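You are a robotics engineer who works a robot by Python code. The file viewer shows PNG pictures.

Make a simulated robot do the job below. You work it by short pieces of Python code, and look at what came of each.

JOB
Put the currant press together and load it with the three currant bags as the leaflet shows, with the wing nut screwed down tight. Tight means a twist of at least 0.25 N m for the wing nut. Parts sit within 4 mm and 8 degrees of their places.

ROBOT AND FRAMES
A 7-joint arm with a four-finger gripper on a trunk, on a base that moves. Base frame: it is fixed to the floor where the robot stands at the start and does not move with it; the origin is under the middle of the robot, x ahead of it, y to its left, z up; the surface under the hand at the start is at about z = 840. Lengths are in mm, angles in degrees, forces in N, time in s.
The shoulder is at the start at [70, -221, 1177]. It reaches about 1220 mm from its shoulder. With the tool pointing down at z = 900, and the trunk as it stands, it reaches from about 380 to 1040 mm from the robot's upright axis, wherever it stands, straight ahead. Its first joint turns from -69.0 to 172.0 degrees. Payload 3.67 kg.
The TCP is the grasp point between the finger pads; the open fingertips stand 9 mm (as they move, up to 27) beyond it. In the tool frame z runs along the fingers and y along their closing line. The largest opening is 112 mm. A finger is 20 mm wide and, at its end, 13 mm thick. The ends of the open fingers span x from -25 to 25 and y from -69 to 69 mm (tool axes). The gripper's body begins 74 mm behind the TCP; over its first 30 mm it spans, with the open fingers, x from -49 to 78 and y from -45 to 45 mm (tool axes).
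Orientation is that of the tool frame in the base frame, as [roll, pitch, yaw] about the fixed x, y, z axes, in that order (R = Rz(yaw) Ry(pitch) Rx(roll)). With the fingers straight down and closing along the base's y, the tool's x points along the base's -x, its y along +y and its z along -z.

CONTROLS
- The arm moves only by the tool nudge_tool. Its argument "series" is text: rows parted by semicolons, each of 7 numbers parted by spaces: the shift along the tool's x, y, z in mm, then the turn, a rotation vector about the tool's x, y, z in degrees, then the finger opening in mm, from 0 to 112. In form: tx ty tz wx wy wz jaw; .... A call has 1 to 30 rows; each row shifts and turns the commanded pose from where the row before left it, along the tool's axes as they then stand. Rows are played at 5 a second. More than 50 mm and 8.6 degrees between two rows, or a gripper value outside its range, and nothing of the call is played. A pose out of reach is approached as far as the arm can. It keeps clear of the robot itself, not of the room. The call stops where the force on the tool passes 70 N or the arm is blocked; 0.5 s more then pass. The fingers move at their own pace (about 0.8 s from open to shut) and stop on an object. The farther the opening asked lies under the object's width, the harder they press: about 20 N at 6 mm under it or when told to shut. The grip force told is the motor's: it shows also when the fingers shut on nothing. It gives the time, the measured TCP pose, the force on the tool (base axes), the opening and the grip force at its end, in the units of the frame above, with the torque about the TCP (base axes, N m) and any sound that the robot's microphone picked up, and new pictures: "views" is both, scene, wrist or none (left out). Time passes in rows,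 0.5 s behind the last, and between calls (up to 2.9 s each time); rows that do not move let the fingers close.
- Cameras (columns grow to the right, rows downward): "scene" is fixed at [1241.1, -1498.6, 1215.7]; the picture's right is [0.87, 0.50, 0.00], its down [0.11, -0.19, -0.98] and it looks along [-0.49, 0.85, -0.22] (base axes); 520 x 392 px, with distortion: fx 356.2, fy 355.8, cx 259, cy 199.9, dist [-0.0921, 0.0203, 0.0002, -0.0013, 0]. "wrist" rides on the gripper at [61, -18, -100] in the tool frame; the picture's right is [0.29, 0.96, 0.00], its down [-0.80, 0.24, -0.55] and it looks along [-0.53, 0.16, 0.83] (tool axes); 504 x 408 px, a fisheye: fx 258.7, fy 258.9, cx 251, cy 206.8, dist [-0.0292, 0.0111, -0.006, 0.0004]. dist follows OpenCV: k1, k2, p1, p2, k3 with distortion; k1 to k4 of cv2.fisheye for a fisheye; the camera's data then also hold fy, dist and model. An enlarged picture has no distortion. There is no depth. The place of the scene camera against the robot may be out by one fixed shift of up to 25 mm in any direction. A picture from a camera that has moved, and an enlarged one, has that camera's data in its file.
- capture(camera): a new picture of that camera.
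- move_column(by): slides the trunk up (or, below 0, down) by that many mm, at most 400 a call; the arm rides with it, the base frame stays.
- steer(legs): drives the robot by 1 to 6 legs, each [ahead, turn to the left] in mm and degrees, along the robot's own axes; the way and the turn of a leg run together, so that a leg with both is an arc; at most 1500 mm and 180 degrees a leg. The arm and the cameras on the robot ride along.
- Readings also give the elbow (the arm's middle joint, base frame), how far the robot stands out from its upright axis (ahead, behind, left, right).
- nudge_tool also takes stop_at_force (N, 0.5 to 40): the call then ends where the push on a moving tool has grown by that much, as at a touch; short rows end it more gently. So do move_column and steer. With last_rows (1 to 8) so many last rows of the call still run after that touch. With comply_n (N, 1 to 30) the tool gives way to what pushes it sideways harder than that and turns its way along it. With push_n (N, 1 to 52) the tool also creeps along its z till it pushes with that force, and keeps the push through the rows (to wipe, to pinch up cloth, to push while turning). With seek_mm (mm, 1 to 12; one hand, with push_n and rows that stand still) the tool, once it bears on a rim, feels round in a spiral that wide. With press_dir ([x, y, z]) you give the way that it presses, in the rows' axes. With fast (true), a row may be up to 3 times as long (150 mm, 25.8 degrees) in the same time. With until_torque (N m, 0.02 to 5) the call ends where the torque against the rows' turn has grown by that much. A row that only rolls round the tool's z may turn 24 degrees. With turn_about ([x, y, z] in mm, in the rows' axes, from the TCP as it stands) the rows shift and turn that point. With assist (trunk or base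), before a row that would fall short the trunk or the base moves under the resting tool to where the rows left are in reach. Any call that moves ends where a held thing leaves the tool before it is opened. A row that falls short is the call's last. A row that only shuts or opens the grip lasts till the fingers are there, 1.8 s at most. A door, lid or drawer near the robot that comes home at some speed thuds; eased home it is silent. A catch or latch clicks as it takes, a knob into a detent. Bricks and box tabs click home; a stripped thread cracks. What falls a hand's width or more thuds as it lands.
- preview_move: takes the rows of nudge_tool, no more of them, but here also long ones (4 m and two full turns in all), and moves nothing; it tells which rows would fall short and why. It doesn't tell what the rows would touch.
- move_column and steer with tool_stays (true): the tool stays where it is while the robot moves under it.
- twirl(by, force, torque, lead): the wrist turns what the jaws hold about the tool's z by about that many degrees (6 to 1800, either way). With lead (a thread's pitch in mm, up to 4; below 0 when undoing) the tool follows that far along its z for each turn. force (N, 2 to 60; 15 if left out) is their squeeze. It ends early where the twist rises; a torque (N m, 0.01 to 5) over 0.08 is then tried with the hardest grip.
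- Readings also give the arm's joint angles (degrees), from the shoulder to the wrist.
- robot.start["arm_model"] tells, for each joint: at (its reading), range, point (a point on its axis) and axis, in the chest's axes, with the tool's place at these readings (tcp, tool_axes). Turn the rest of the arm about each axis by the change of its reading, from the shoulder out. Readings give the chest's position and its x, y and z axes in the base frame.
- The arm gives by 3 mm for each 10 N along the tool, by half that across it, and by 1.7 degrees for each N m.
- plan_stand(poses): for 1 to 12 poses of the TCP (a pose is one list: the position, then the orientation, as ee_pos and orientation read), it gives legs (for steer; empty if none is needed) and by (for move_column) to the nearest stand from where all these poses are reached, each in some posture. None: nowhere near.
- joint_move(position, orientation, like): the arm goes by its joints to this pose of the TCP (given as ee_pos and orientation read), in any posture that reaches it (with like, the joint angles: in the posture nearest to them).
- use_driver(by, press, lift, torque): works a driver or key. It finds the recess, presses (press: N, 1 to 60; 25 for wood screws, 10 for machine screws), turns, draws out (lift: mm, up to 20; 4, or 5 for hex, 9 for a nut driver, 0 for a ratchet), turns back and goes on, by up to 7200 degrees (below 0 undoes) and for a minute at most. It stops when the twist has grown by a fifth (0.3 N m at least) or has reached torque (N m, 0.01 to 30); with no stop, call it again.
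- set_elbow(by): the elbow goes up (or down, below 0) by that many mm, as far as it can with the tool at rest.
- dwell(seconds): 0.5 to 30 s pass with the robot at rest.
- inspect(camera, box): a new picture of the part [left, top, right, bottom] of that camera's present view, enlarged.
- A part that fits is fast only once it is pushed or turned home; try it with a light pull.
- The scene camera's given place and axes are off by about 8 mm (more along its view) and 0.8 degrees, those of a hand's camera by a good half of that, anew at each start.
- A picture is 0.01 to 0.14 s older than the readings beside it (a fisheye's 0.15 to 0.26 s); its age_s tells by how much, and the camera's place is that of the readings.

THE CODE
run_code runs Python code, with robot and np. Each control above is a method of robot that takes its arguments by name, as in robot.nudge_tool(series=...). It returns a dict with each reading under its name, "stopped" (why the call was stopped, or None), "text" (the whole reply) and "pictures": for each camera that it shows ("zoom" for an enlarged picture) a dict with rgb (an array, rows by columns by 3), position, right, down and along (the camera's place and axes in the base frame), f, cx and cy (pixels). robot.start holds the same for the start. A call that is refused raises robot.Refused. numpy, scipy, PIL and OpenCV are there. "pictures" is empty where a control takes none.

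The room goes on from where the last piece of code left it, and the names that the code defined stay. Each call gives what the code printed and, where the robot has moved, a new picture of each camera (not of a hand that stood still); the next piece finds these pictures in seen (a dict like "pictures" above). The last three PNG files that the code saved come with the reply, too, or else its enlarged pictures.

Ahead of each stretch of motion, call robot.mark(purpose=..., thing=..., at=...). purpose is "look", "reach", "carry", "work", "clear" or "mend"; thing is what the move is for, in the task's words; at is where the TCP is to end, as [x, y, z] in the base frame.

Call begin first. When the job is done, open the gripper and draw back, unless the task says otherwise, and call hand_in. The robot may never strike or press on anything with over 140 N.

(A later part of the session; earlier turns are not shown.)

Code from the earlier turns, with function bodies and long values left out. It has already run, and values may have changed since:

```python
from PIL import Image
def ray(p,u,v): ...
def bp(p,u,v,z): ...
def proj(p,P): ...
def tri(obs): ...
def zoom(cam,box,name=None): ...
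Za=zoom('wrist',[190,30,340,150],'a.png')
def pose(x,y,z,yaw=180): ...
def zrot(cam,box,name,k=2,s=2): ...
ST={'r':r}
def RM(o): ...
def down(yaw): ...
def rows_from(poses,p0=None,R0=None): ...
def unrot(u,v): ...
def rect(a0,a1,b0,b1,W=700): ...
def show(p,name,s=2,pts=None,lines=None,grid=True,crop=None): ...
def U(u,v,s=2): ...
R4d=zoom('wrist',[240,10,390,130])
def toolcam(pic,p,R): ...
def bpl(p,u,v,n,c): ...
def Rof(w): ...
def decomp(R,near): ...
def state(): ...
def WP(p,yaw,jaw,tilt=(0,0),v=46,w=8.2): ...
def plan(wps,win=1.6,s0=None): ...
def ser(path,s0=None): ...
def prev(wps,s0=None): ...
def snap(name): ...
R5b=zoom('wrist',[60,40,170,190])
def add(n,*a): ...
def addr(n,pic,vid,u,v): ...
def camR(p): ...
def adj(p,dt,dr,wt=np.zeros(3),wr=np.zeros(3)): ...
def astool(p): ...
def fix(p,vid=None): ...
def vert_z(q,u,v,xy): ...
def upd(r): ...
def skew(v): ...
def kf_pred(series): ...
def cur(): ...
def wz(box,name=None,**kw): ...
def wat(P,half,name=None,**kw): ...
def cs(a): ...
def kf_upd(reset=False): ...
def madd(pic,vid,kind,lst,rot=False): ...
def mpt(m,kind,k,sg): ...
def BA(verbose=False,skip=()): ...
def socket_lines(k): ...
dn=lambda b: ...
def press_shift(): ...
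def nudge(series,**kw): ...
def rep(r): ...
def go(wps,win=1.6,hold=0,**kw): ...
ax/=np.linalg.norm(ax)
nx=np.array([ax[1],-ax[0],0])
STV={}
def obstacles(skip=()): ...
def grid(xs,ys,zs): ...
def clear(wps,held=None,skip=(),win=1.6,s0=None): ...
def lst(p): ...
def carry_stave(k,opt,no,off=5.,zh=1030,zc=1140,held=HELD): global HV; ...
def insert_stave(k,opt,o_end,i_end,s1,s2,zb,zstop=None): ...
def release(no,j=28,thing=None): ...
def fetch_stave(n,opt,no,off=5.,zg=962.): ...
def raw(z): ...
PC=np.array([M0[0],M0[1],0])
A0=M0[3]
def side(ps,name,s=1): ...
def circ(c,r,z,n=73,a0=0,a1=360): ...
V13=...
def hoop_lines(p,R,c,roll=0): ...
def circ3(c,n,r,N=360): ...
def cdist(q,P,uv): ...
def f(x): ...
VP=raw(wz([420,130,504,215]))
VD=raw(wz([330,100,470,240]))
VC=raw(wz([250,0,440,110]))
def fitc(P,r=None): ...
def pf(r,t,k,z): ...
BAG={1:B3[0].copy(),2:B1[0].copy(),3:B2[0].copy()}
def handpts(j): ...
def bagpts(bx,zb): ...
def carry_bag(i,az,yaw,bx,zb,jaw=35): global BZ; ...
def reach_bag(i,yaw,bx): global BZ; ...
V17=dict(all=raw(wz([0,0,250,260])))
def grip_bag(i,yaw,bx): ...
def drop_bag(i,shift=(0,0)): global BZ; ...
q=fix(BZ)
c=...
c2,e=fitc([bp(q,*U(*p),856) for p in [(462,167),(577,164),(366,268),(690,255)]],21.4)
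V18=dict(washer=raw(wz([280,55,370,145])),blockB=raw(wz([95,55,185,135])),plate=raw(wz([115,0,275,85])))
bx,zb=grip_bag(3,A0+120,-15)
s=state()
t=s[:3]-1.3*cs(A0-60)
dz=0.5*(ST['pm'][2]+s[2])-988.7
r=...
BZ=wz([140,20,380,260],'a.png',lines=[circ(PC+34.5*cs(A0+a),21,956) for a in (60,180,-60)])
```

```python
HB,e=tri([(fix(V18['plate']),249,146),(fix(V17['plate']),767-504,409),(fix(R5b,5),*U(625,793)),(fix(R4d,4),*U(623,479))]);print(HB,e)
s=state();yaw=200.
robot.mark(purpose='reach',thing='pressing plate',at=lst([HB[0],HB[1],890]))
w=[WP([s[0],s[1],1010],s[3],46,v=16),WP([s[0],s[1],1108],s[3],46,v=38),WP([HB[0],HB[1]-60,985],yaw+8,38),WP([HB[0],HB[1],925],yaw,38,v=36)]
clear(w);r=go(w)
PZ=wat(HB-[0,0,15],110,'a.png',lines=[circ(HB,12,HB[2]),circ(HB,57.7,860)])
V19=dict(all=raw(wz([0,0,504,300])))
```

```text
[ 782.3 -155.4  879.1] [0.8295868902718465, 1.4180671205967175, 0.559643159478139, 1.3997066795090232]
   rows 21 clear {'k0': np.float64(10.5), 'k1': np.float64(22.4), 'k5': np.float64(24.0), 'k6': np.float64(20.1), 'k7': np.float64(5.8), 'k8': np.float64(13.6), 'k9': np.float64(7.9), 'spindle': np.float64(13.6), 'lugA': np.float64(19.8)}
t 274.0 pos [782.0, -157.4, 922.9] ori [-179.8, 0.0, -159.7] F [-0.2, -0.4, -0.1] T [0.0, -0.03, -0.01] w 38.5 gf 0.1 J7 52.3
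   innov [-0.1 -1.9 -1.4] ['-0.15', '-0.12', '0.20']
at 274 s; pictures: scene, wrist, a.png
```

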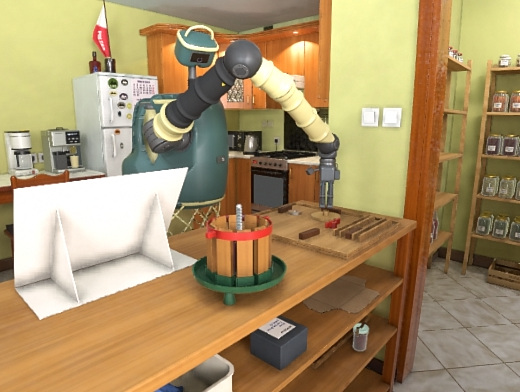

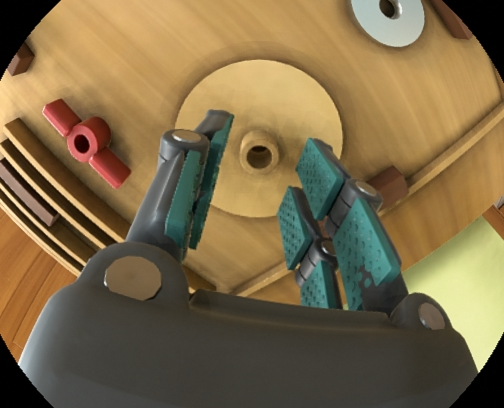

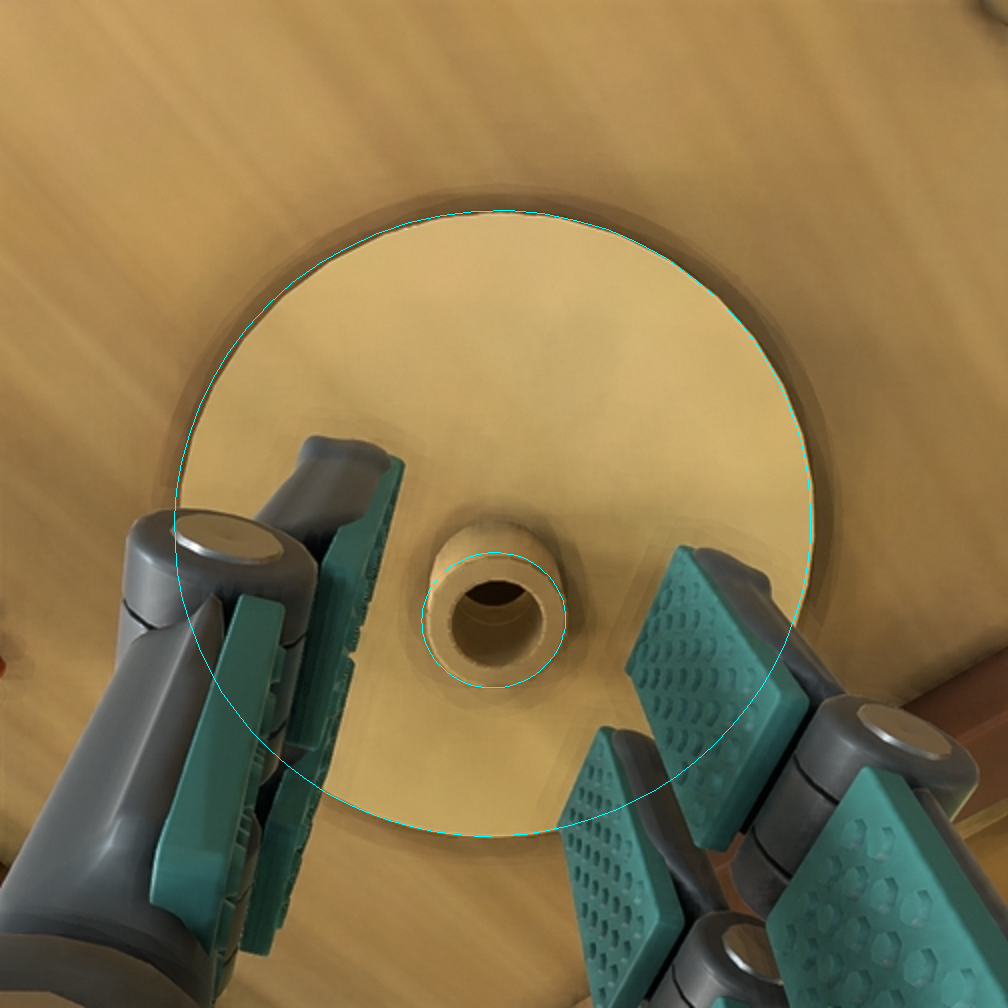

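```python
q=fix(PZ);c=bp(q,*U(497,622),HB[2]);print(c);g=np.array([c[0],c[1],891.])
r=go([WP(g,yaw,33,v=13)],win=1.0)
e=g-ST['pm'];e=0.7*e+0.3*(g-state()[:3]);print(e);assert np.linalg.norm(e)<4
s=state();r=go([WP(s[:3]+e,s[3],23,v=5),WP(s[:3]+e,s[3],0)],win=0.5,hold=2);assert 14<r['grip_width']<26
zb=ST['pm'][2]-850;print('zb',zb)
held=np.vstack([circ([0,0],58,zb,37),circ([0,0],30,zb,19)]);s=state()
h=PC+[0,0,1040.6+10+zb]
robot.mark(purpose='carry',thing='pressing plate',at=lst([PC[0],PC[1],961+zb]))
w=[WP(s[:3]+[0,0,25],s[3],0,v=14),WP([s[0],s[1]-110,1040],s[3]-4,0),WP([PC[0],PC[1]+140,h[2]+16],s[3]-12,0),WP([PC[0],PC[1],h[2]+10],s[3]-15,0,v=32),WP(h,s[3]-15,0,v=10)]
assert clear(w,held=held,win=2.2)>8
r=go(w,win=2.2)
PZ2=wat(ST['pm']-[0,0,45],125,'a.png',lines=[circ(PC,75.8,998)])
Sx=zoom('scene',[200,170,280,240]);show(Sx,'b.png',s=1)
```

```text
[ 781.8 -155.1  879.1]
t 275.6 pos [783.2, -154.0, 892.4] ori [-179.9, -0.1, -159.7] F [0.0, 0.4, -0.6] T [-0.04, 0.03, -0.02] w 33.6 gf 0.2 J7 53.2
   innov [1.6 0.3 1.9] ['-0.16', '0.06', '0.23']
[-1.3 -0.2 -1.6]
t 276.2 pos [782.8, -154.7, 891.7] ori [-179.9, -0.1, -159.7] F [-1.1, 0.3, 3.7] T [0.0, -0.05, 0.07] w 21.3 gf 20.0 J7 53.2
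    ['mean force: [-0.03, -0.18, 2.73]']
   innov [1.  0.3 1.8] ['-0.07', '0.05', '0.24']
zb 42.07158174381334
   rows 22 clear {'spindle': np.float64(19.6)}
t 281.7 pos [795.4, -811.5, 1092.6] ori [180.0, 0.2, -174.8] F [0.5, -0.4, -0.5] T [0.01, 0.0, 0.03] w 20.2 gf 19.6 J7 9.0
   innov [-1.4  1.9  0.1] ['0.05', '-0.18', '0.27']
at 282 s; pictures: scene, wrist, a.png, b.png
```

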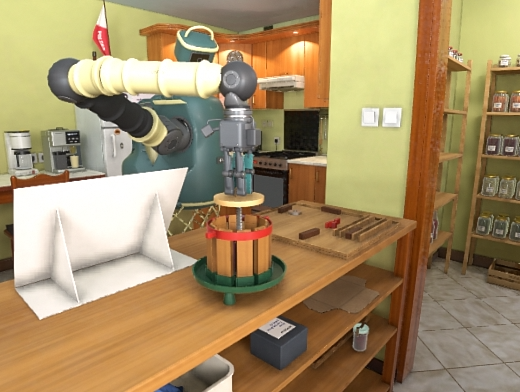

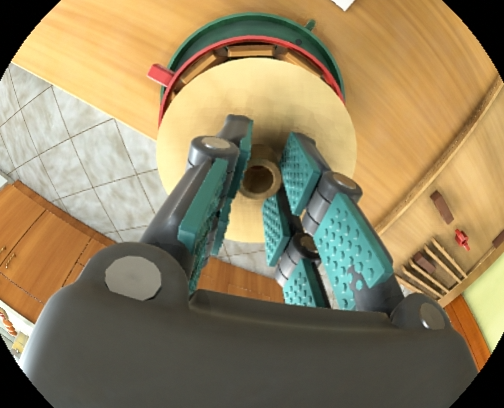

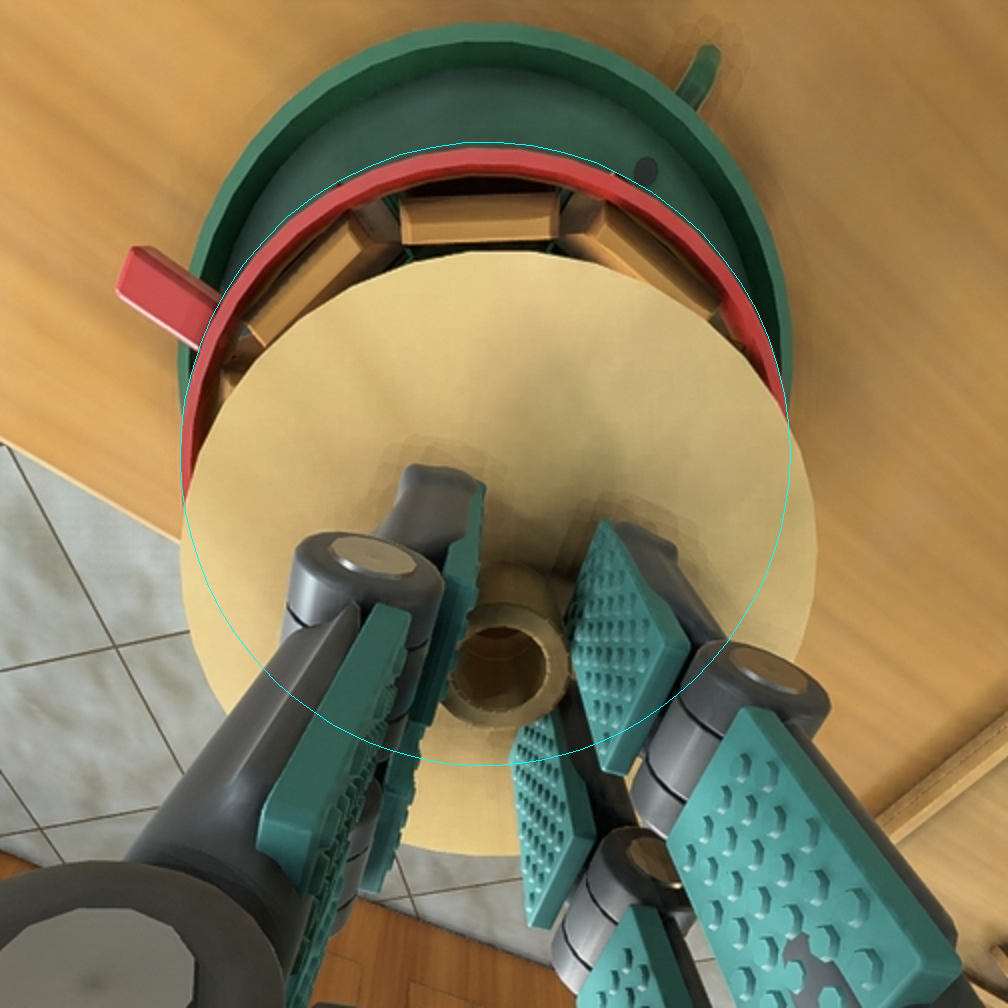

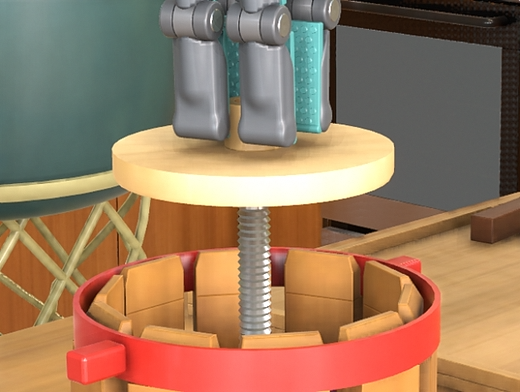

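```python
s=state();e=(PC-0.7*ST['pm']-0.3*s[:3])*[1,1,0];print(e);t=s[:3]+e
r=go([WP([t[0],t[1],s[2]-5],s[3],0,v=4),WP([t[0],t[1],1030+zb],s[3],0,v=3.5),WP([t[0],t[1],975+zb],s[3],0,v=8),WP([t[0],t[1],957+zb],s[3],0,v=3.5)],win=0.6,stop_at_force=6)
print('plate bottom',ST['pm'][2]-zb)
Sx=zoom('scene',[200,180,280,250]);PZ=wz([90,10,420,300]);side([Sx,PZ],'a.png')
```

```text
[ 1.3 -1.8 -0. ]
t 286.8 pos [796.8, -813.3, 1005.3] ori [180.0, 0.2, -174.8] F [-1.3, -0.6, 0.7] T [0.01, -0.02, 0.02] w 20.2 gf 20.5 J7 9.7
    ["stopped in row 19: the force on the tool changed by as much as was asked; the commanded pose now lies on the row's line, as far along as the tool got"]
   innov [-1.   0.3  5.9] ['0.04', '-0.17', '0.23']
plate bottom 962.9148674726018
at 287 s; pictures: scene, wrist, a.png
```

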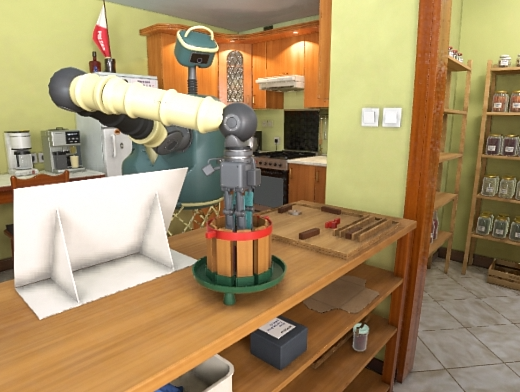

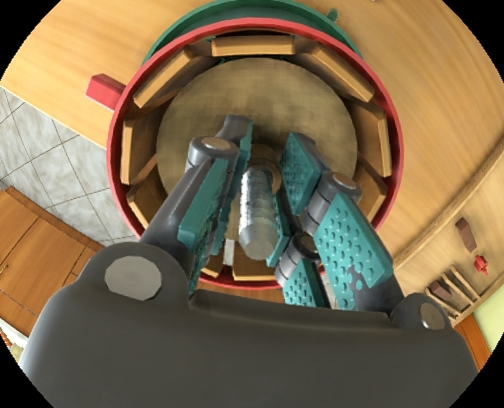

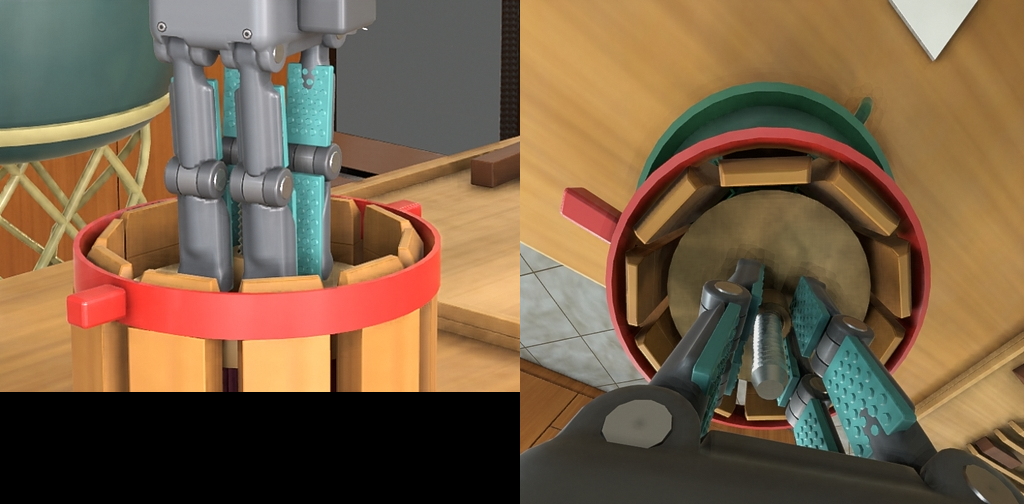

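```python
show(VD,'a.png');side([V13['block'],VC],'b.png');side([V17['blockB'],V18['blockB']],'c.png')
```

```text
at 287 s; pictures: a.png, b.png, c.png
```

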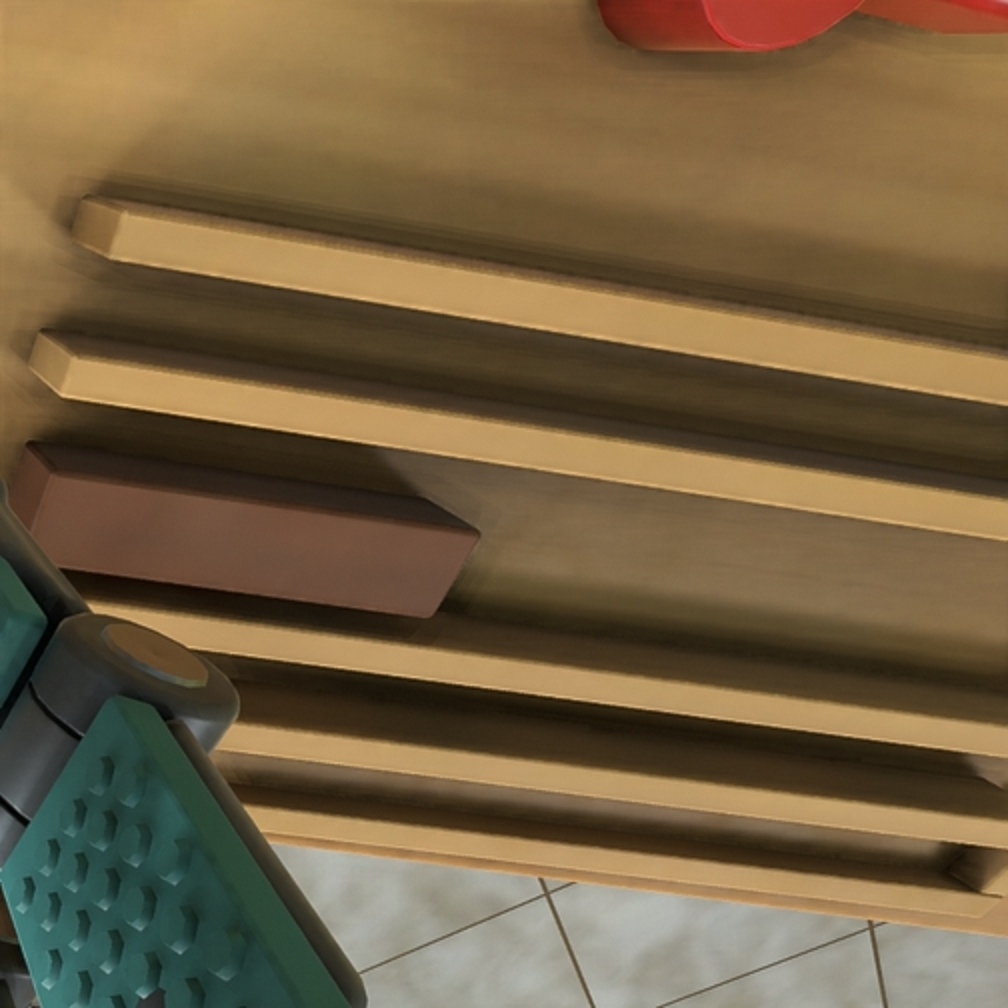

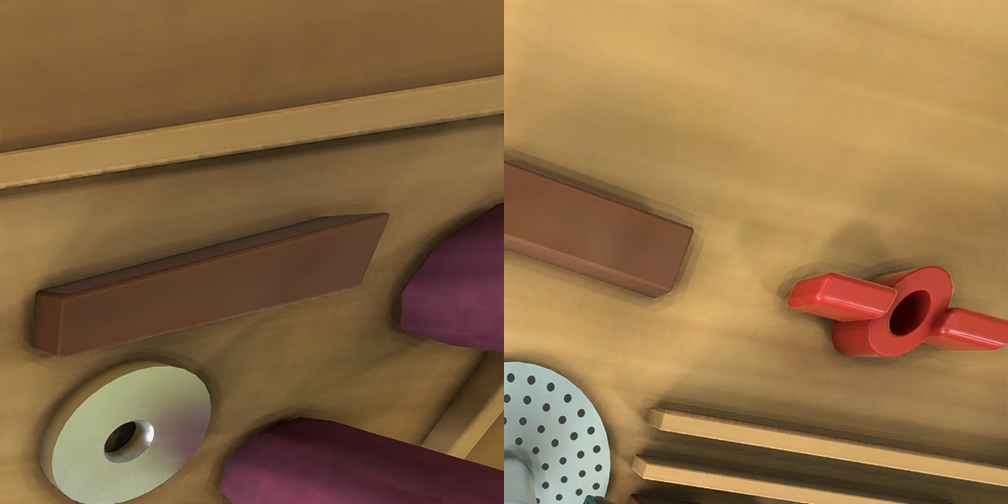

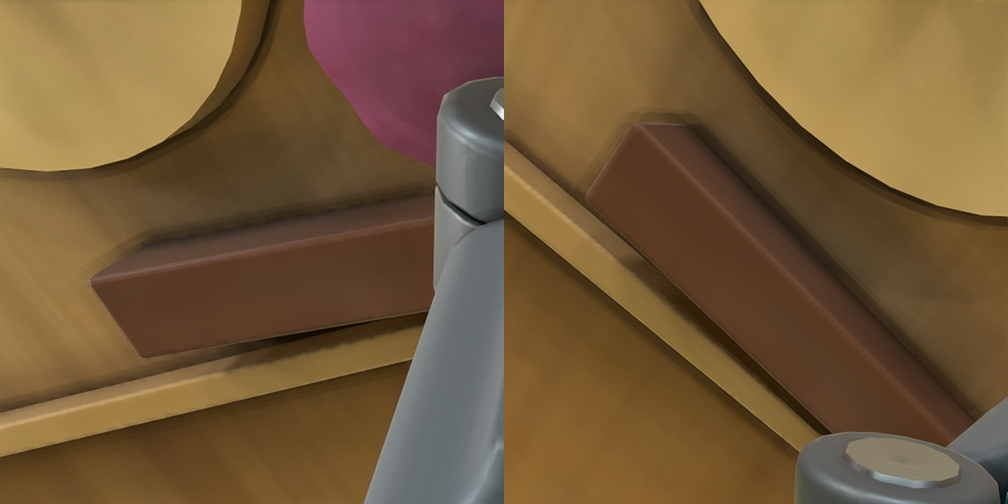

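```python
def blk(q,pts,z=869.5):
    P=np.array([bp(q,*p,z) for p in pts]);d=(P[2]+P[3]-P[0]-P[1])/2
    print('  c',P.mean(0),'len %.1f w %.1f %.1f az %.1f'%(np.linalg.norm(d),np.linalg.norm(P[0]-P[1]),np.linalg.norm(P[2]-P[3]),np.degrees(np.arctan2(d[1],d[0]))));return P.mean(0),np.degrees(np.arctan2(d[1],d[0]))
BL={}
print('A');BL['A']=blk(fix(V13['block']),[(64,296),(58,356),(389,213),(361,286)]);blk(fix(Za,0),[U(*p) for p in [(279,224),(252,306),(603,379),(573,460)]])
print('B');BL['B']=blk(fix(R5b,5),[U(*p) for p in [(712,350),(709,455),(226,163),(243,278)]])
print(bp(fix(V17['blockB']),90,280,869.5),bp(fix(V17['blockB']),142,357,869.5),bp(fix(V18['blockB']),636-504,124,869.5),bp(fix(V18['blockB']),587-504,197,869.5))
print('C');BL['C']=blk(fix(VP),[(813-504,22),(768-504,74),(993-504,84),(945-504,132)]);print(bp(fix(VC),693-504,228,869.5),bp(fix(VC),670-504,291,869.5))
print('block height',vert_z(fix(V13['block']),36,293,bp(fix(V13['block']),64,296,869.5)[:2]),vert_z(fix(V17['blockB']),146,243,bp(fix(V17['blockB']),90,280,869.5)[:2]))
q=fix(VD);print('D')
for n,uv in dict(blk_nm=(54,472),blk_np=(481,535),blk_fp=(430,618),blk_f=(62,568)).items():
    P=bp(q,*U(*uv),869.5);print(n,P,round((P-STV['N4'])@nx,1),round((P-STV['N4'])@ax,1))
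B0=bp(q,*U(42,330),850);T0=vert_z(q,*U(79,357),B0[:2]);print('rail top',B0,T0);zr=T0[2]
for n,uv in dict(r1a=(127,213),r1b=(110,260),r2a=(79,357),r2b=(62,398),r2c=(600,474),r3a=(95,601),r3a2=(600,669),r3b=(600,703),r4a=(600,765),r4b=(600,793)).items():
    P=bp(q,*U(*uv),zr);print(n,round((P-STV['N4'])@nx,1),round((P-STV['N4'])@ax,1))
q=fix(R5b,5);B0=bp(q,*U(748,445),850);print('rim',[bp(q,*U(*p),860) for p in [(300,150),(700,283)]])
```

```text
A
  c [ 592.3 -139.3  869.5] len 88.0 w 18.1 18.8 az 84.7
  c [ 593.9 -136.3  869.5] len 88.6 w 18.1 19.2 az 84.9
B
  c [775.3 -60.9 869.5] len 87.8 w 19.5 18.4 az 164.5
[809.7 -82.9 869.5] [814.9 -65.3 869.5] [812.7 -84.2 869.5] [817.5 -67.1 869.5]
C
  c [ 814.1 -410.6  869.5] len 90.8 w 18.3 18.3 az 72.9
[ 818.  -361.4  869.5] [ 836.1 -366.6  869.5]
block height [ 579.5 -182.5  852.4] [809.7 -83.4 851.1]
D
blk_nm [ 925.3 -365.8  869.5] 29.8 -23.8
blk_np [ 943.3 -280.   869.5] 30.0 63.9
blk_fp [ 961.4 -283.8  869.5] 48.4 63.9
blk_f [ 945.4 -361.4  869.5] 48.6 -15.3
rail top [ 903.8 -365.3  850. ] [ 903.6 -365.2  871.7]
r1a -14.6 -27.9
r1b -7.4 -28.0
r2a 8.4 -27.5
r2b 15.8 -28.0
r2c 14.8 77.2
r3a 53.7 -7.2
r3a2 53.6 104.0
r3b 61.3 109.4
r4a 76.4 119.8
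r4b 83.5 124.7
rim [array([743.4, -36.6, 860. ]), array([816., -52., 860.])]
at 287 s; pictures: none, as the robot has not moved
```

```python
release(0,j=28,thing='pressing plate')
BL['A']=(np.array([592.8,-138.5,869]),84.8);BL['C']=(np.array([814.1,-408.5,869]),72.9);BL['B']=(np.array([774.0,-62.5,869]),164.5)
def blk_lines(c,az,L=88,W=19):
    P=[c+a*L/2*cs(az)+b*W/2*cs(az+90) for a,b in [(1,1),(1,-1),(-1,-1),(-1,1),(1,1)]];return [[P[i],P[i+1]] for i in range(4)]
def reach_blk(n,no,yaw,bx,z0,j0):
    g=BL[n][0]-bx*cs(yaw);s=state()
    robot.mark(purpose='reach',thing='block %d'%no,at=lst([g[0],g[1],879.5]))
    w=[WP([s[0],s[1],z0],s[3],j0,v=18),WP([s[0],s[1],1100],s[3],j0,v=36),WP([g[0]*0.93+s[0]*0.07,g[1]-50,975],yaw*0.9+s[3]*0.1,100),WP([g[0],g[1],915],yaw,100,v=36)]
    clear(w);r=go(w);assert not r['stopped']
    global KZ;KZ=wat(BL[n][0],100,'a.png',lines=blk_lines(*BL[n]))
reach_blk('A',1,174.8,15,1025,28)
```

```text
t 287.5 pos [798.1, -812.2, 1005.4] ori [179.9, 0.1, -175.3] F [0.8, -0.1, -0.3] T [-0.03, 0.02, 0.02] w 28.5 gf 0.2 J7 10.1
    ['mean force: [-0.45, -0.12, -0.2]']
   innov [1.1 1.3 0.3] ['0.14', '-0.12', '-0.30']
   rows 22 clear {'spindle': np.float64(5.0)}
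t 292.9 pos [609.0, -138.8, 914.8] ori [-179.9, 0.0, 174.5] F [0.2, -0.3, -0.2] T [-0.03, 0.01, 0.0] w 99.2 gf 0.0 J7 100.4
   innov [1.  0.6 0. ] ['-0.06', '0.04', '-0.32']
at 293 s; pictures: scene, wrist, a.png
```

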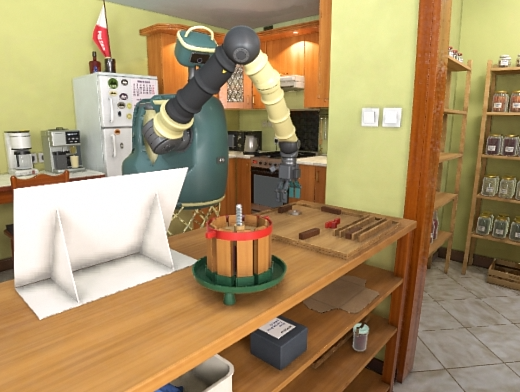

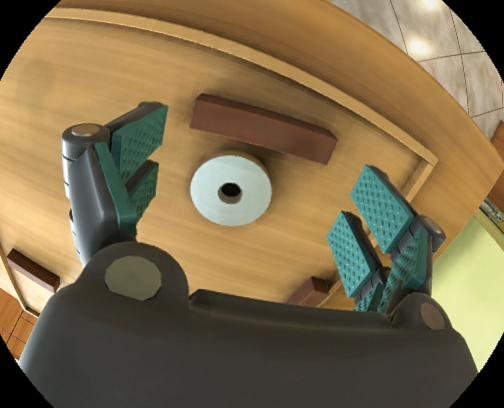

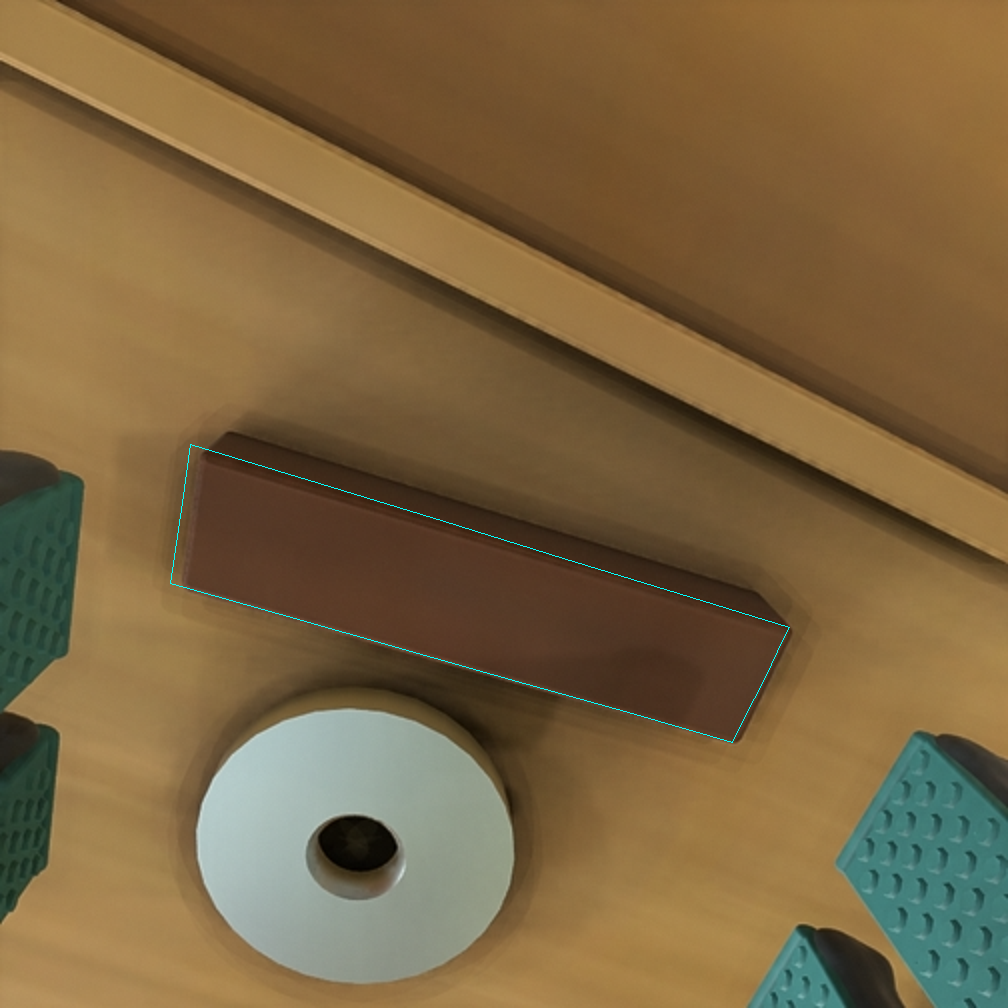

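```python
q=fix(KZ);c,az=blk(q,[U(*p) for p in [(200,457),(177,586),(791,630),(738,742)]],868.8);BL['A']=(c,az)
WS,e=tri([(q,*U(355,856)),(fix(V13['block']),129,441),(fix(R5b,5),*U(107,709))]);print('washer',WS,e,[np.linalg.norm(bp(q,*U(*p),WS[2])-WS) for p in [(197,835),(514,855),(306,856),(405,856)]])
def grip_blk(n,yaw,bx,zg=879.5):
    g=BL[n][0]-bx*cs(yaw);g[2]=zg
    r=go([WP([g[0],g[1],895],yaw,100,v=14),WP(g,yaw,98,v=12)],win=1.0)
    e=g-ST['pm'];e=0.7*e+0.3*(g-state()[:3]);print(e);assert np.linalg.norm(e)<4
    s=state();r=go([WP(s[:3]+e,s[3],92,v=4),WP(s[:3]+e,s[3],80)],win=0.5,hold=2);assert 84<r['grip_width']<92
    bt=ST['Rm'].T@(BL[n][0]-ST['pm']);print('block top centre in tool',bt);return bt
def carry_blk(no,T,yaw,bt,zh):
    s=state();h=T-bt[0]*cs(yaw);h[2]=zh
    held=grid([bt[0]-9.5,bt[0],bt[0]+9.5],np.linspace(-44,44,23),[bt[2],bt[2]+19])
    robot.mark(purpose='carry',thing='block %d'%no,at=lst([h[0],h[1],1020]))
    w=[WP(s[:3]+[0,0,25],s[3],80,v=16),WP([s[0]*0.85+h[0]*0.15,s[1]*0.8+h[1]*0.2,1020],s[3]*0.8+yaw*0.2,80),WP([h[0]*0.9+s[0]*0.1,h[1]+110,1092],s[3]*0.1+yaw*0.9,80),WP([h[0],h[1],1086],yaw,80,v=32),WP(h,yaw,80,v=16)]
    assert clear(w,held=held,win=2)>4
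    r=go(w,win=2);assert r['grip_width']>84
    p,R=cur();global KZ
    KZ=wat(p+R@[bt[0]*0.5,0,25],125,'a.png',lines=blk_lines(p+R@[bt[0],0,bt[2]],yaw+90)+[circ(PC,4.6,1040.6)])
bt=grip_blk('A',az+90,15)
carry_blk(1,PC+24.4*cs(A0),A0,bt,1040)
```

```text
c [ 593.3 -137.7  868.8] len 87.5 w 18.0 18.4 az 85.3
washer [ 644.8 -150.2  857.6] [0.12461213386365994, 0.06137115141136304, 0.08288392309211205] [np.float64(28.565845129386886), np.float64(28.721125194735997), np.float64(9.011003349938067), np.float64(8.956865579427216)]
t 294.3 pos [608.4, -140.4, 879.7] ori [-179.9, -0.2, 175.1] F [0.8, -0.1, -0.3] T [0.0, -0.01, -0.02] w 97.5 gf 0.1 J7 102.4
   innov [ 0.4 -2.3 -0.3] ['-0.06', '0.21', '-0.23']
[-0.3  1.9  0.2]
t 295.0 pos [608.1, -139.3, 880.4] ori [-179.9, -0.2, 175.1] F [0.0, 0.4, 0.3] T [-0.02, 0.01, 0.01] w 89.9 gf 19.0 J7 102.5
    ['mean force: [-0.44, -0.2, 0.6]']
   innov [ 0.3 -1.4  0.6] ['-0.01', '0.20', '-0.20']
block top centre in tool [15.2  0.5 11.5]
   rows 24 clear {'k1': np.float64(13.3), 'k2': np.float64(14.1), 'k3': np.float64(22.2), 'k7': np.float64(22.2), 'k8': np.float64(14.1), 'k9': np.float64(13.3), 'spindle': np.float64(6.7)}
t 300.3 pos [789.0, -810.6, 1038.7] ori [179.8, 0.1, 168.0] F [-0.3, 0.1, -1.1] T [-0.03, 0.02, -0.06] w 89.9 gf 19.3 J7 26.8
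   innov [ 0.2 -0.4 -0.9] ['0.21', '-0.07', '0.32']
at 300 s; pictures: scene, wrist, a.png
```

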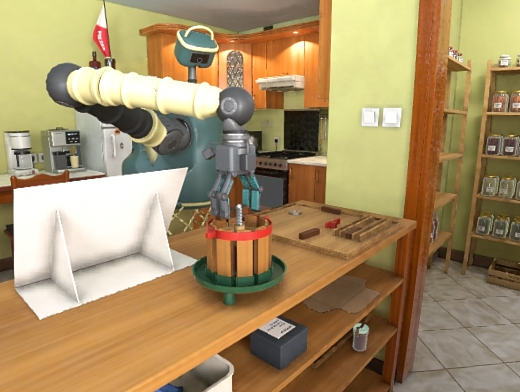

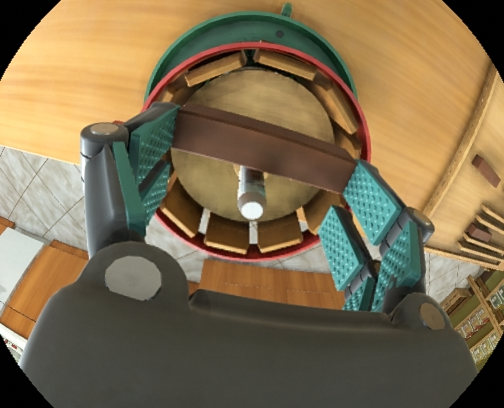

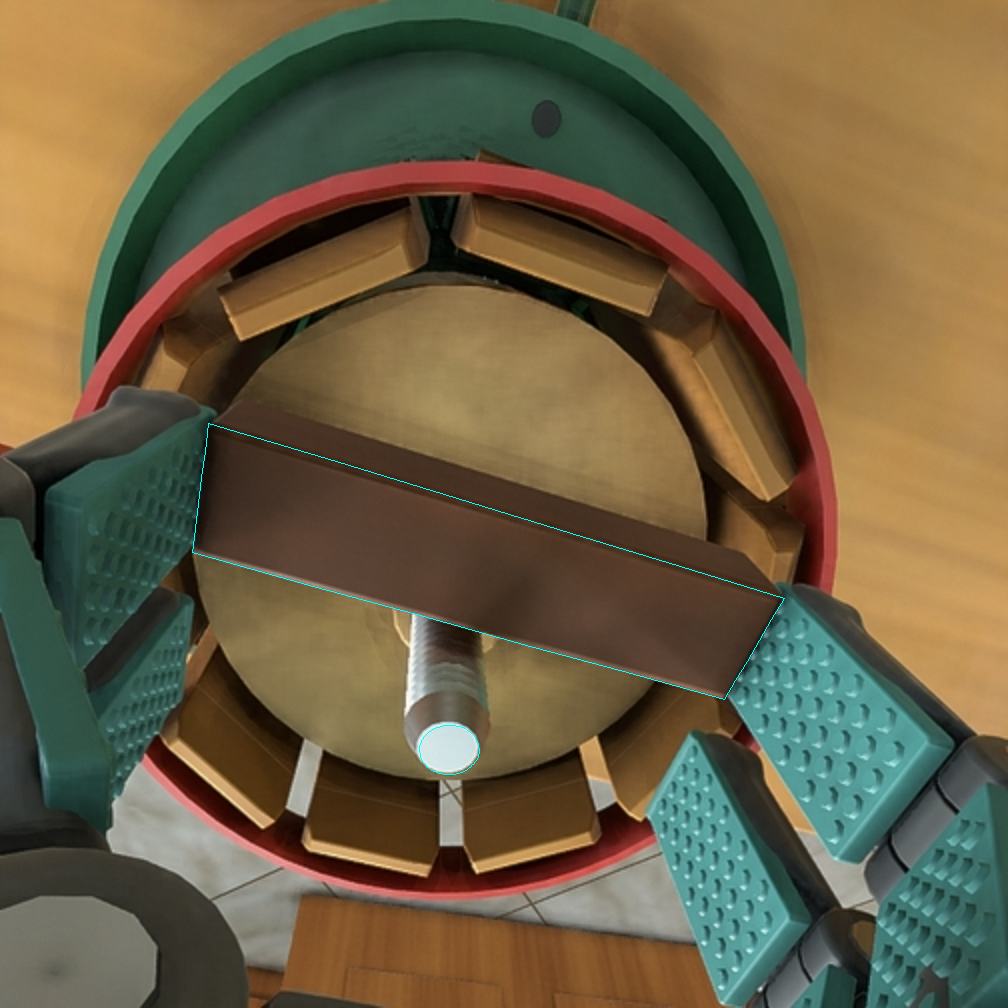

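```python
def lower_blk(no,e=(0,0,0),zend=1016.5,j=96):
    s=state();t=s[:3]+e
    r=go([WP([t[0],t[1],s[2]-8],s[3],80,v=5),WP([t[0],t[1],zend],s[3],80,v=3)],win=0.6,stop_at_force=3)
    release(0,j=j,thing='block %d'%no)
lower_blk(1)
def want(az,side,z): return blk_lines(PC+24.4*cs(side)+[0,0,z],az,88,19)
KZ=wat(PC+[0,0,990],105,'a.png',lines=want(A0-90,A0,990.5))
```

```text
t 302.5 pos [788.8, -811.3, 1018.0] ori [179.8, 0.0, 168.0] F [0.1, 0.4, -0.4] T [-0.03, -0.02, 0.0] w 89.9 gf 19.5 J7 26.9
    ["stopped in row 7: the force on the tool changed by as much as was asked; the commanded pose now lies on the row's line, as far along as the tool got"]
   innov [-0.3 -0.2  1.4] ['0.19', '0.03', '0.29']
t 303.8 pos [788.6, -810.4, 1018.8] ori [179.8, 0.0, 167.5] F [0.2, -0.5, 0.0] T [0.0, -0.02, 0.0] w 95.9 gf 0.0 J7 27.5
    ['mean force: [-0.23, -0.02, -0.17]']
   innov [-0.4  0.5  1.1] ['0.20', '-0.04', '-0.17']
at 304 s; pictures: scene, wrist, a.png
```

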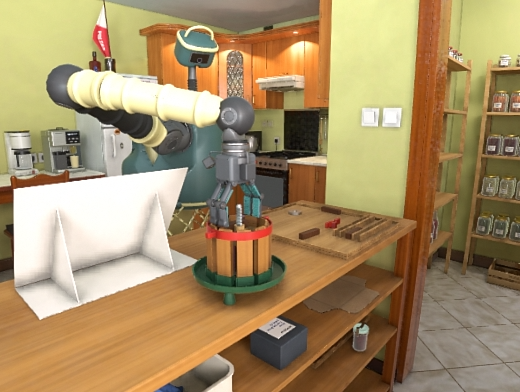

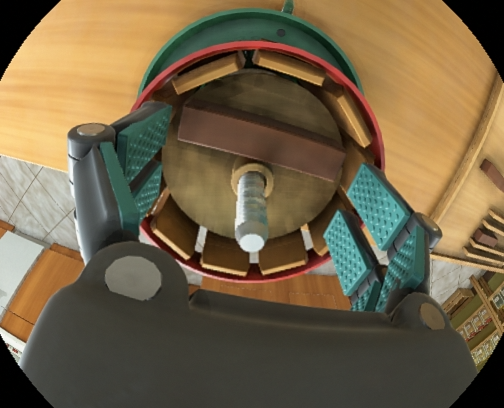

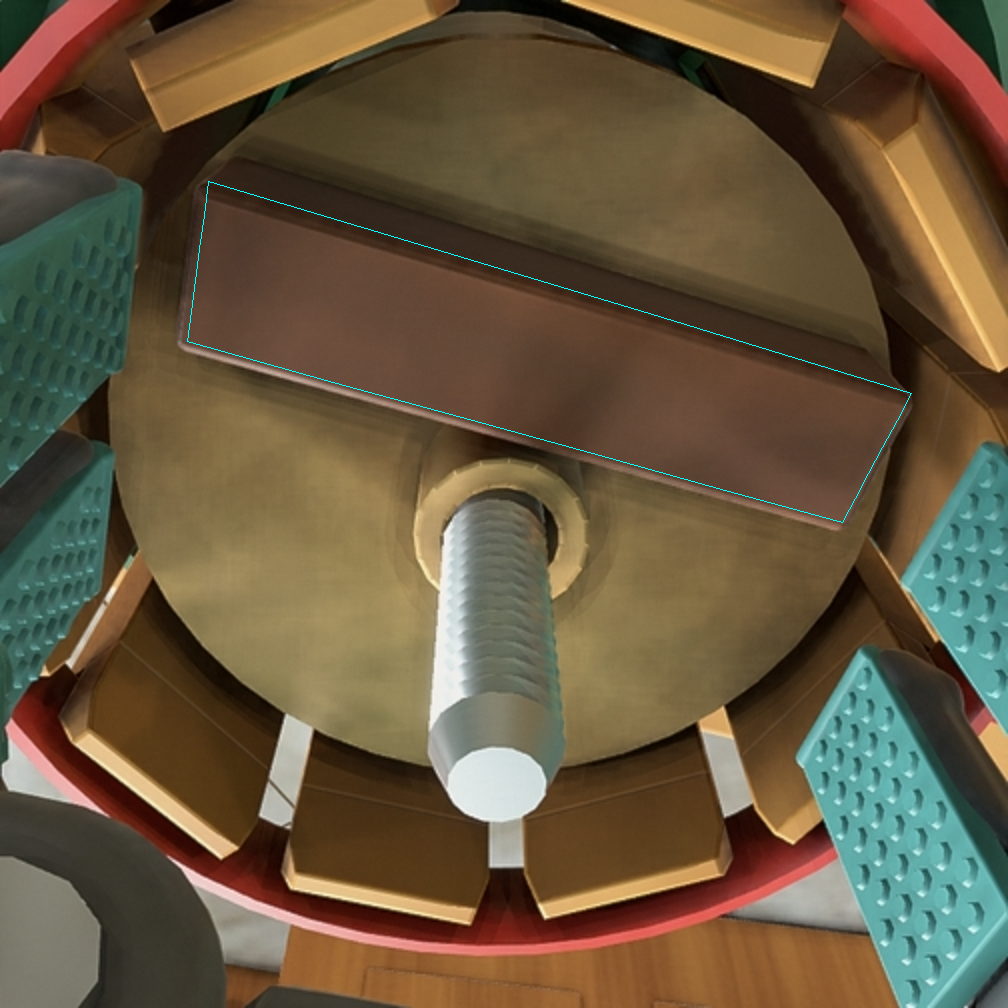

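```python
def reach_blk(n,no,yaw,bx,j0=96,zc=1085):
    g=BL[n][0]-bx*cs(yaw);s=state()
    robot.mark(purpose='reach',thing='block %d'%no,at=lst([g[0],g[1],879.5]))
    w=[WP([s[0],s[1],zc],s[3],j0,v=30),WP([s[0]*0.7+g[0]*0.3,s[1]+140,1070],s[3]*0.7+yaw*0.3,100),WP([g[0],g[1]-30,960],yaw*0.9+s[3]*0.1,100),WP([g[0],g[1],915],yaw,100,v=32)]
    assert clear(w)>0.5;r=go(w);assert not r['stopped']
    global KZ;KZ=wat(BL[n][0],100,'a.png',lines=blk_lines(*BL[n]))
reach_blk('C',2,162.9,-15)
```

```text
rows 14 clear {'k1': np.float64(9.1), 'k2': np.float64(5.9), 'k3': np.float64(5.9), 'k7': np.float64(6.0), 'k8': np.float64(6.0), 'k9': np.float64(9.3), 'spindle': np.float64(23.4), 'lugA': np.float64(18.8), 'lugB': np.float64(18.3)}
t 307.1 pos [801.4, -402.5, 913.5] ori [-179.8, 0.1, 162.8] F [-0.1, -0.6, -0.6] T [0.05, 0.03, 0.01] w 100.3 gf 0.0 J7 72.7
   innov [ 1.4  1.6 -1.4] ['-0.11', '-0.03', '-0.09']
at 307 s; pictures: scene, wrist, a.png
```

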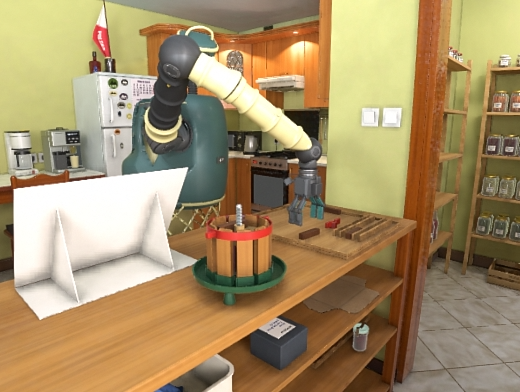

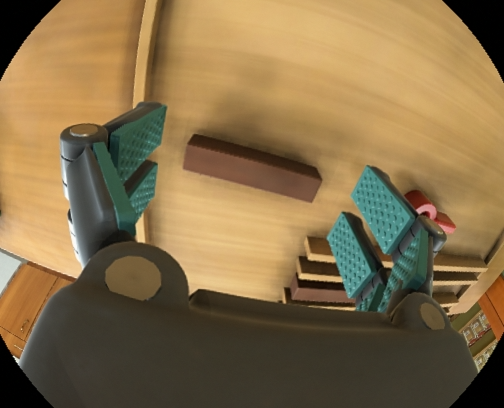

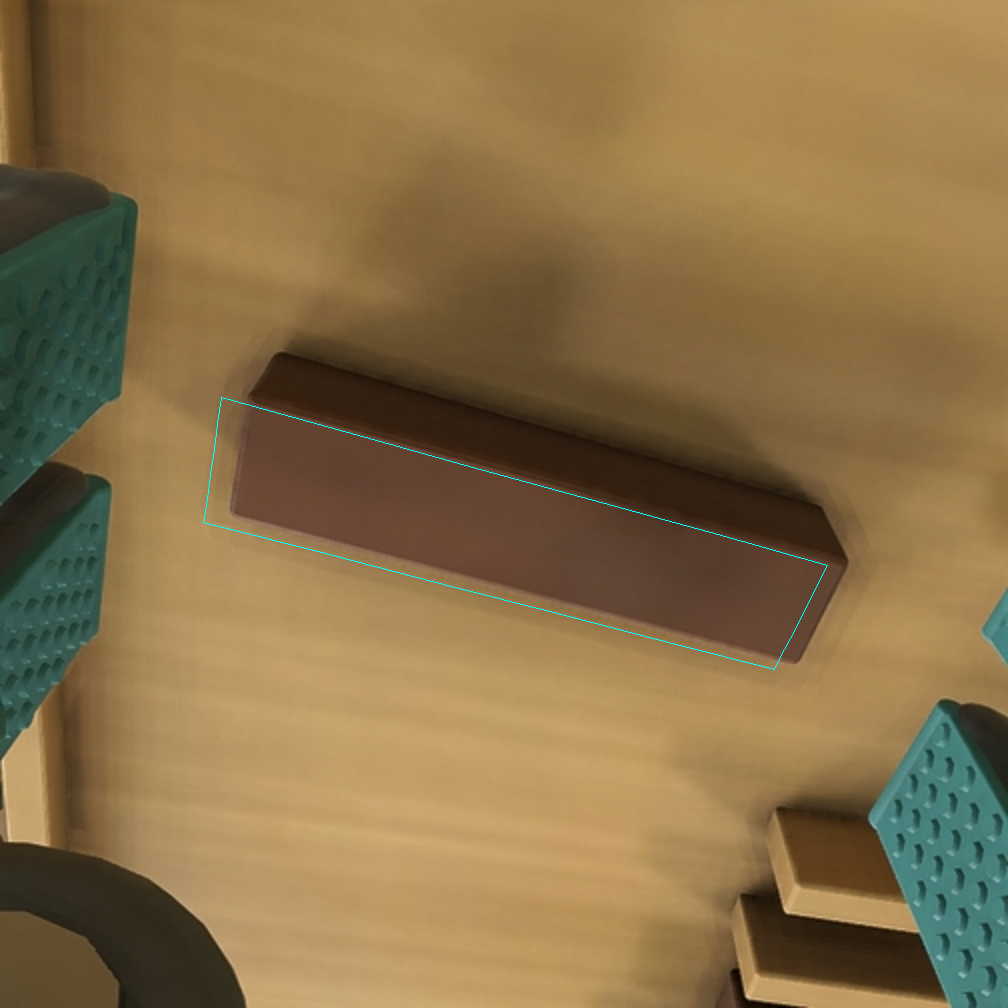

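```python
q=fix(KZ);c,az=blk(q,[U(*p) for p in [(249,398),(230,514),(848,562),(798,664)]],868.8);BL['C']=(c,az)
bt=grip_blk('C',az+90,-15)
carry_blk(2,PC+24.4*cs(A0+180),A0,bt,1040)
```

```text
c [ 813.5 -405.   868.8] len 87.5 w 17.7 18.4 az 72.9
t 308.8 pos [798.6, -401.1, 881.4] ori [-179.8, 0.0, 162.8] F [-0.5, 0.6, 0.5] T [0.03, 0.02, -0.01] w 98.0 gf 0.2 J7 74.2
   innov [-0.9  0.2  1.1] ['-0.09', '0.08', '-0.12']
[ 0.8 -0.2 -1. ]
t 309.5 pos [800.4, -402.1, 879.5] ori [-179.9, 0.0, 162.8] F [-0.5, -1.3, 0.4] T [0.01, 0.01, -0.02] w 89.8 gf 17.9 J7 74.1
    ['mean force: [-0.02, 0.14, 0.57]']
   innov [-0.6 -1.4 -0.3] ['0.01', '0.07', '-0.10']
block top centre in tool [-14.8   1.6   9.9]
   rows 18 clear {'k2': np.float64(22.3), 'k3': np.float64(15.2), 'k4': np.float64(14.5), 'k6': np.float64(14.5), 'k7': np.float64(15.2), 'k8': np.float64(22.3), 'spindle': np.float64(6.7)}
t 313.8 pos [807.2, -814.8, 1040.9] ori [-179.9, -0.2, 167.4] F [0.3, -0.4, -0.5] T [-0.01, -0.02, 0.01] w 89.8 gf 18.1 J7 25.8
   innov [ 0.4 -0.8  0.5] ['-0.04', '0.17', '-0.30']
at 314 s; pictures: scene, wrist, a.png
```

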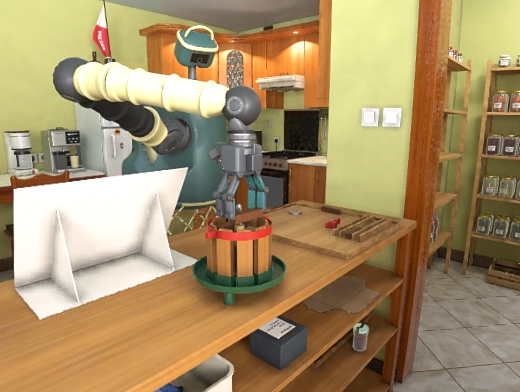

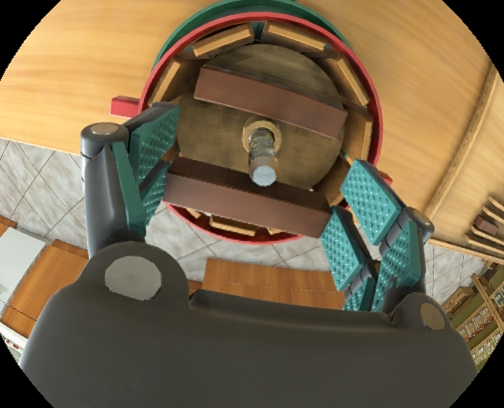

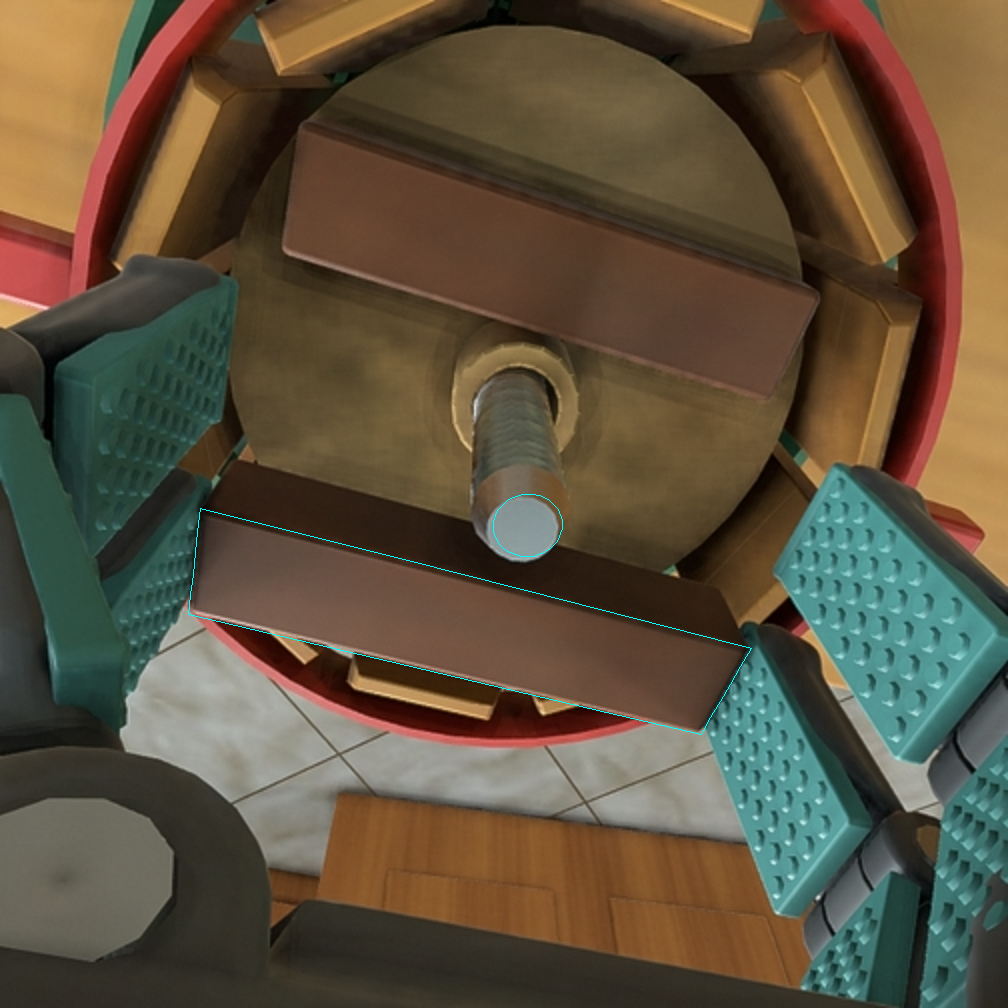

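```python
lower_blk(2)
wat(PC+[0,0,990],105,'b.png',lines=want(A0-90,A0,990.5)+want(A0-90,A0+180,990.5))
Image.open('b.png').resize((672,672)).save('b.png')
```

```text
t 316.3 pos [807.3, -814.6, 1017.5] ori [-179.9, -0.2, 167.4] F [0.1, 0.3, -0.8] T [0.05, 0.01, -0.01] w 89.8 gf 18.3 J7 26.3
    ["stopped in row 8: the force on the tool changed by as much as was asked; the commanded pose now lies on the row's line, as far along as the tool got"]
   innov [-0.1  0.4  1.3] ['-0.00', '0.16', '-0.28']
t 316.8 pos [806.6, -815.7, 1019.4] ori [180.0, -0.2, 167.4] F [-0.1, -0.6, 0.9] T [0.0, 0.01, 0.01] w 96.2 gf 0.1 J7 26.1
    ['mean force: [0.29, -0.32, 0.17]']
   innov [-1.  -0.4  1.1] ['0.03', '0.14', '-0.21']
at 317 s; pictures: scene, wrist, b.png
```

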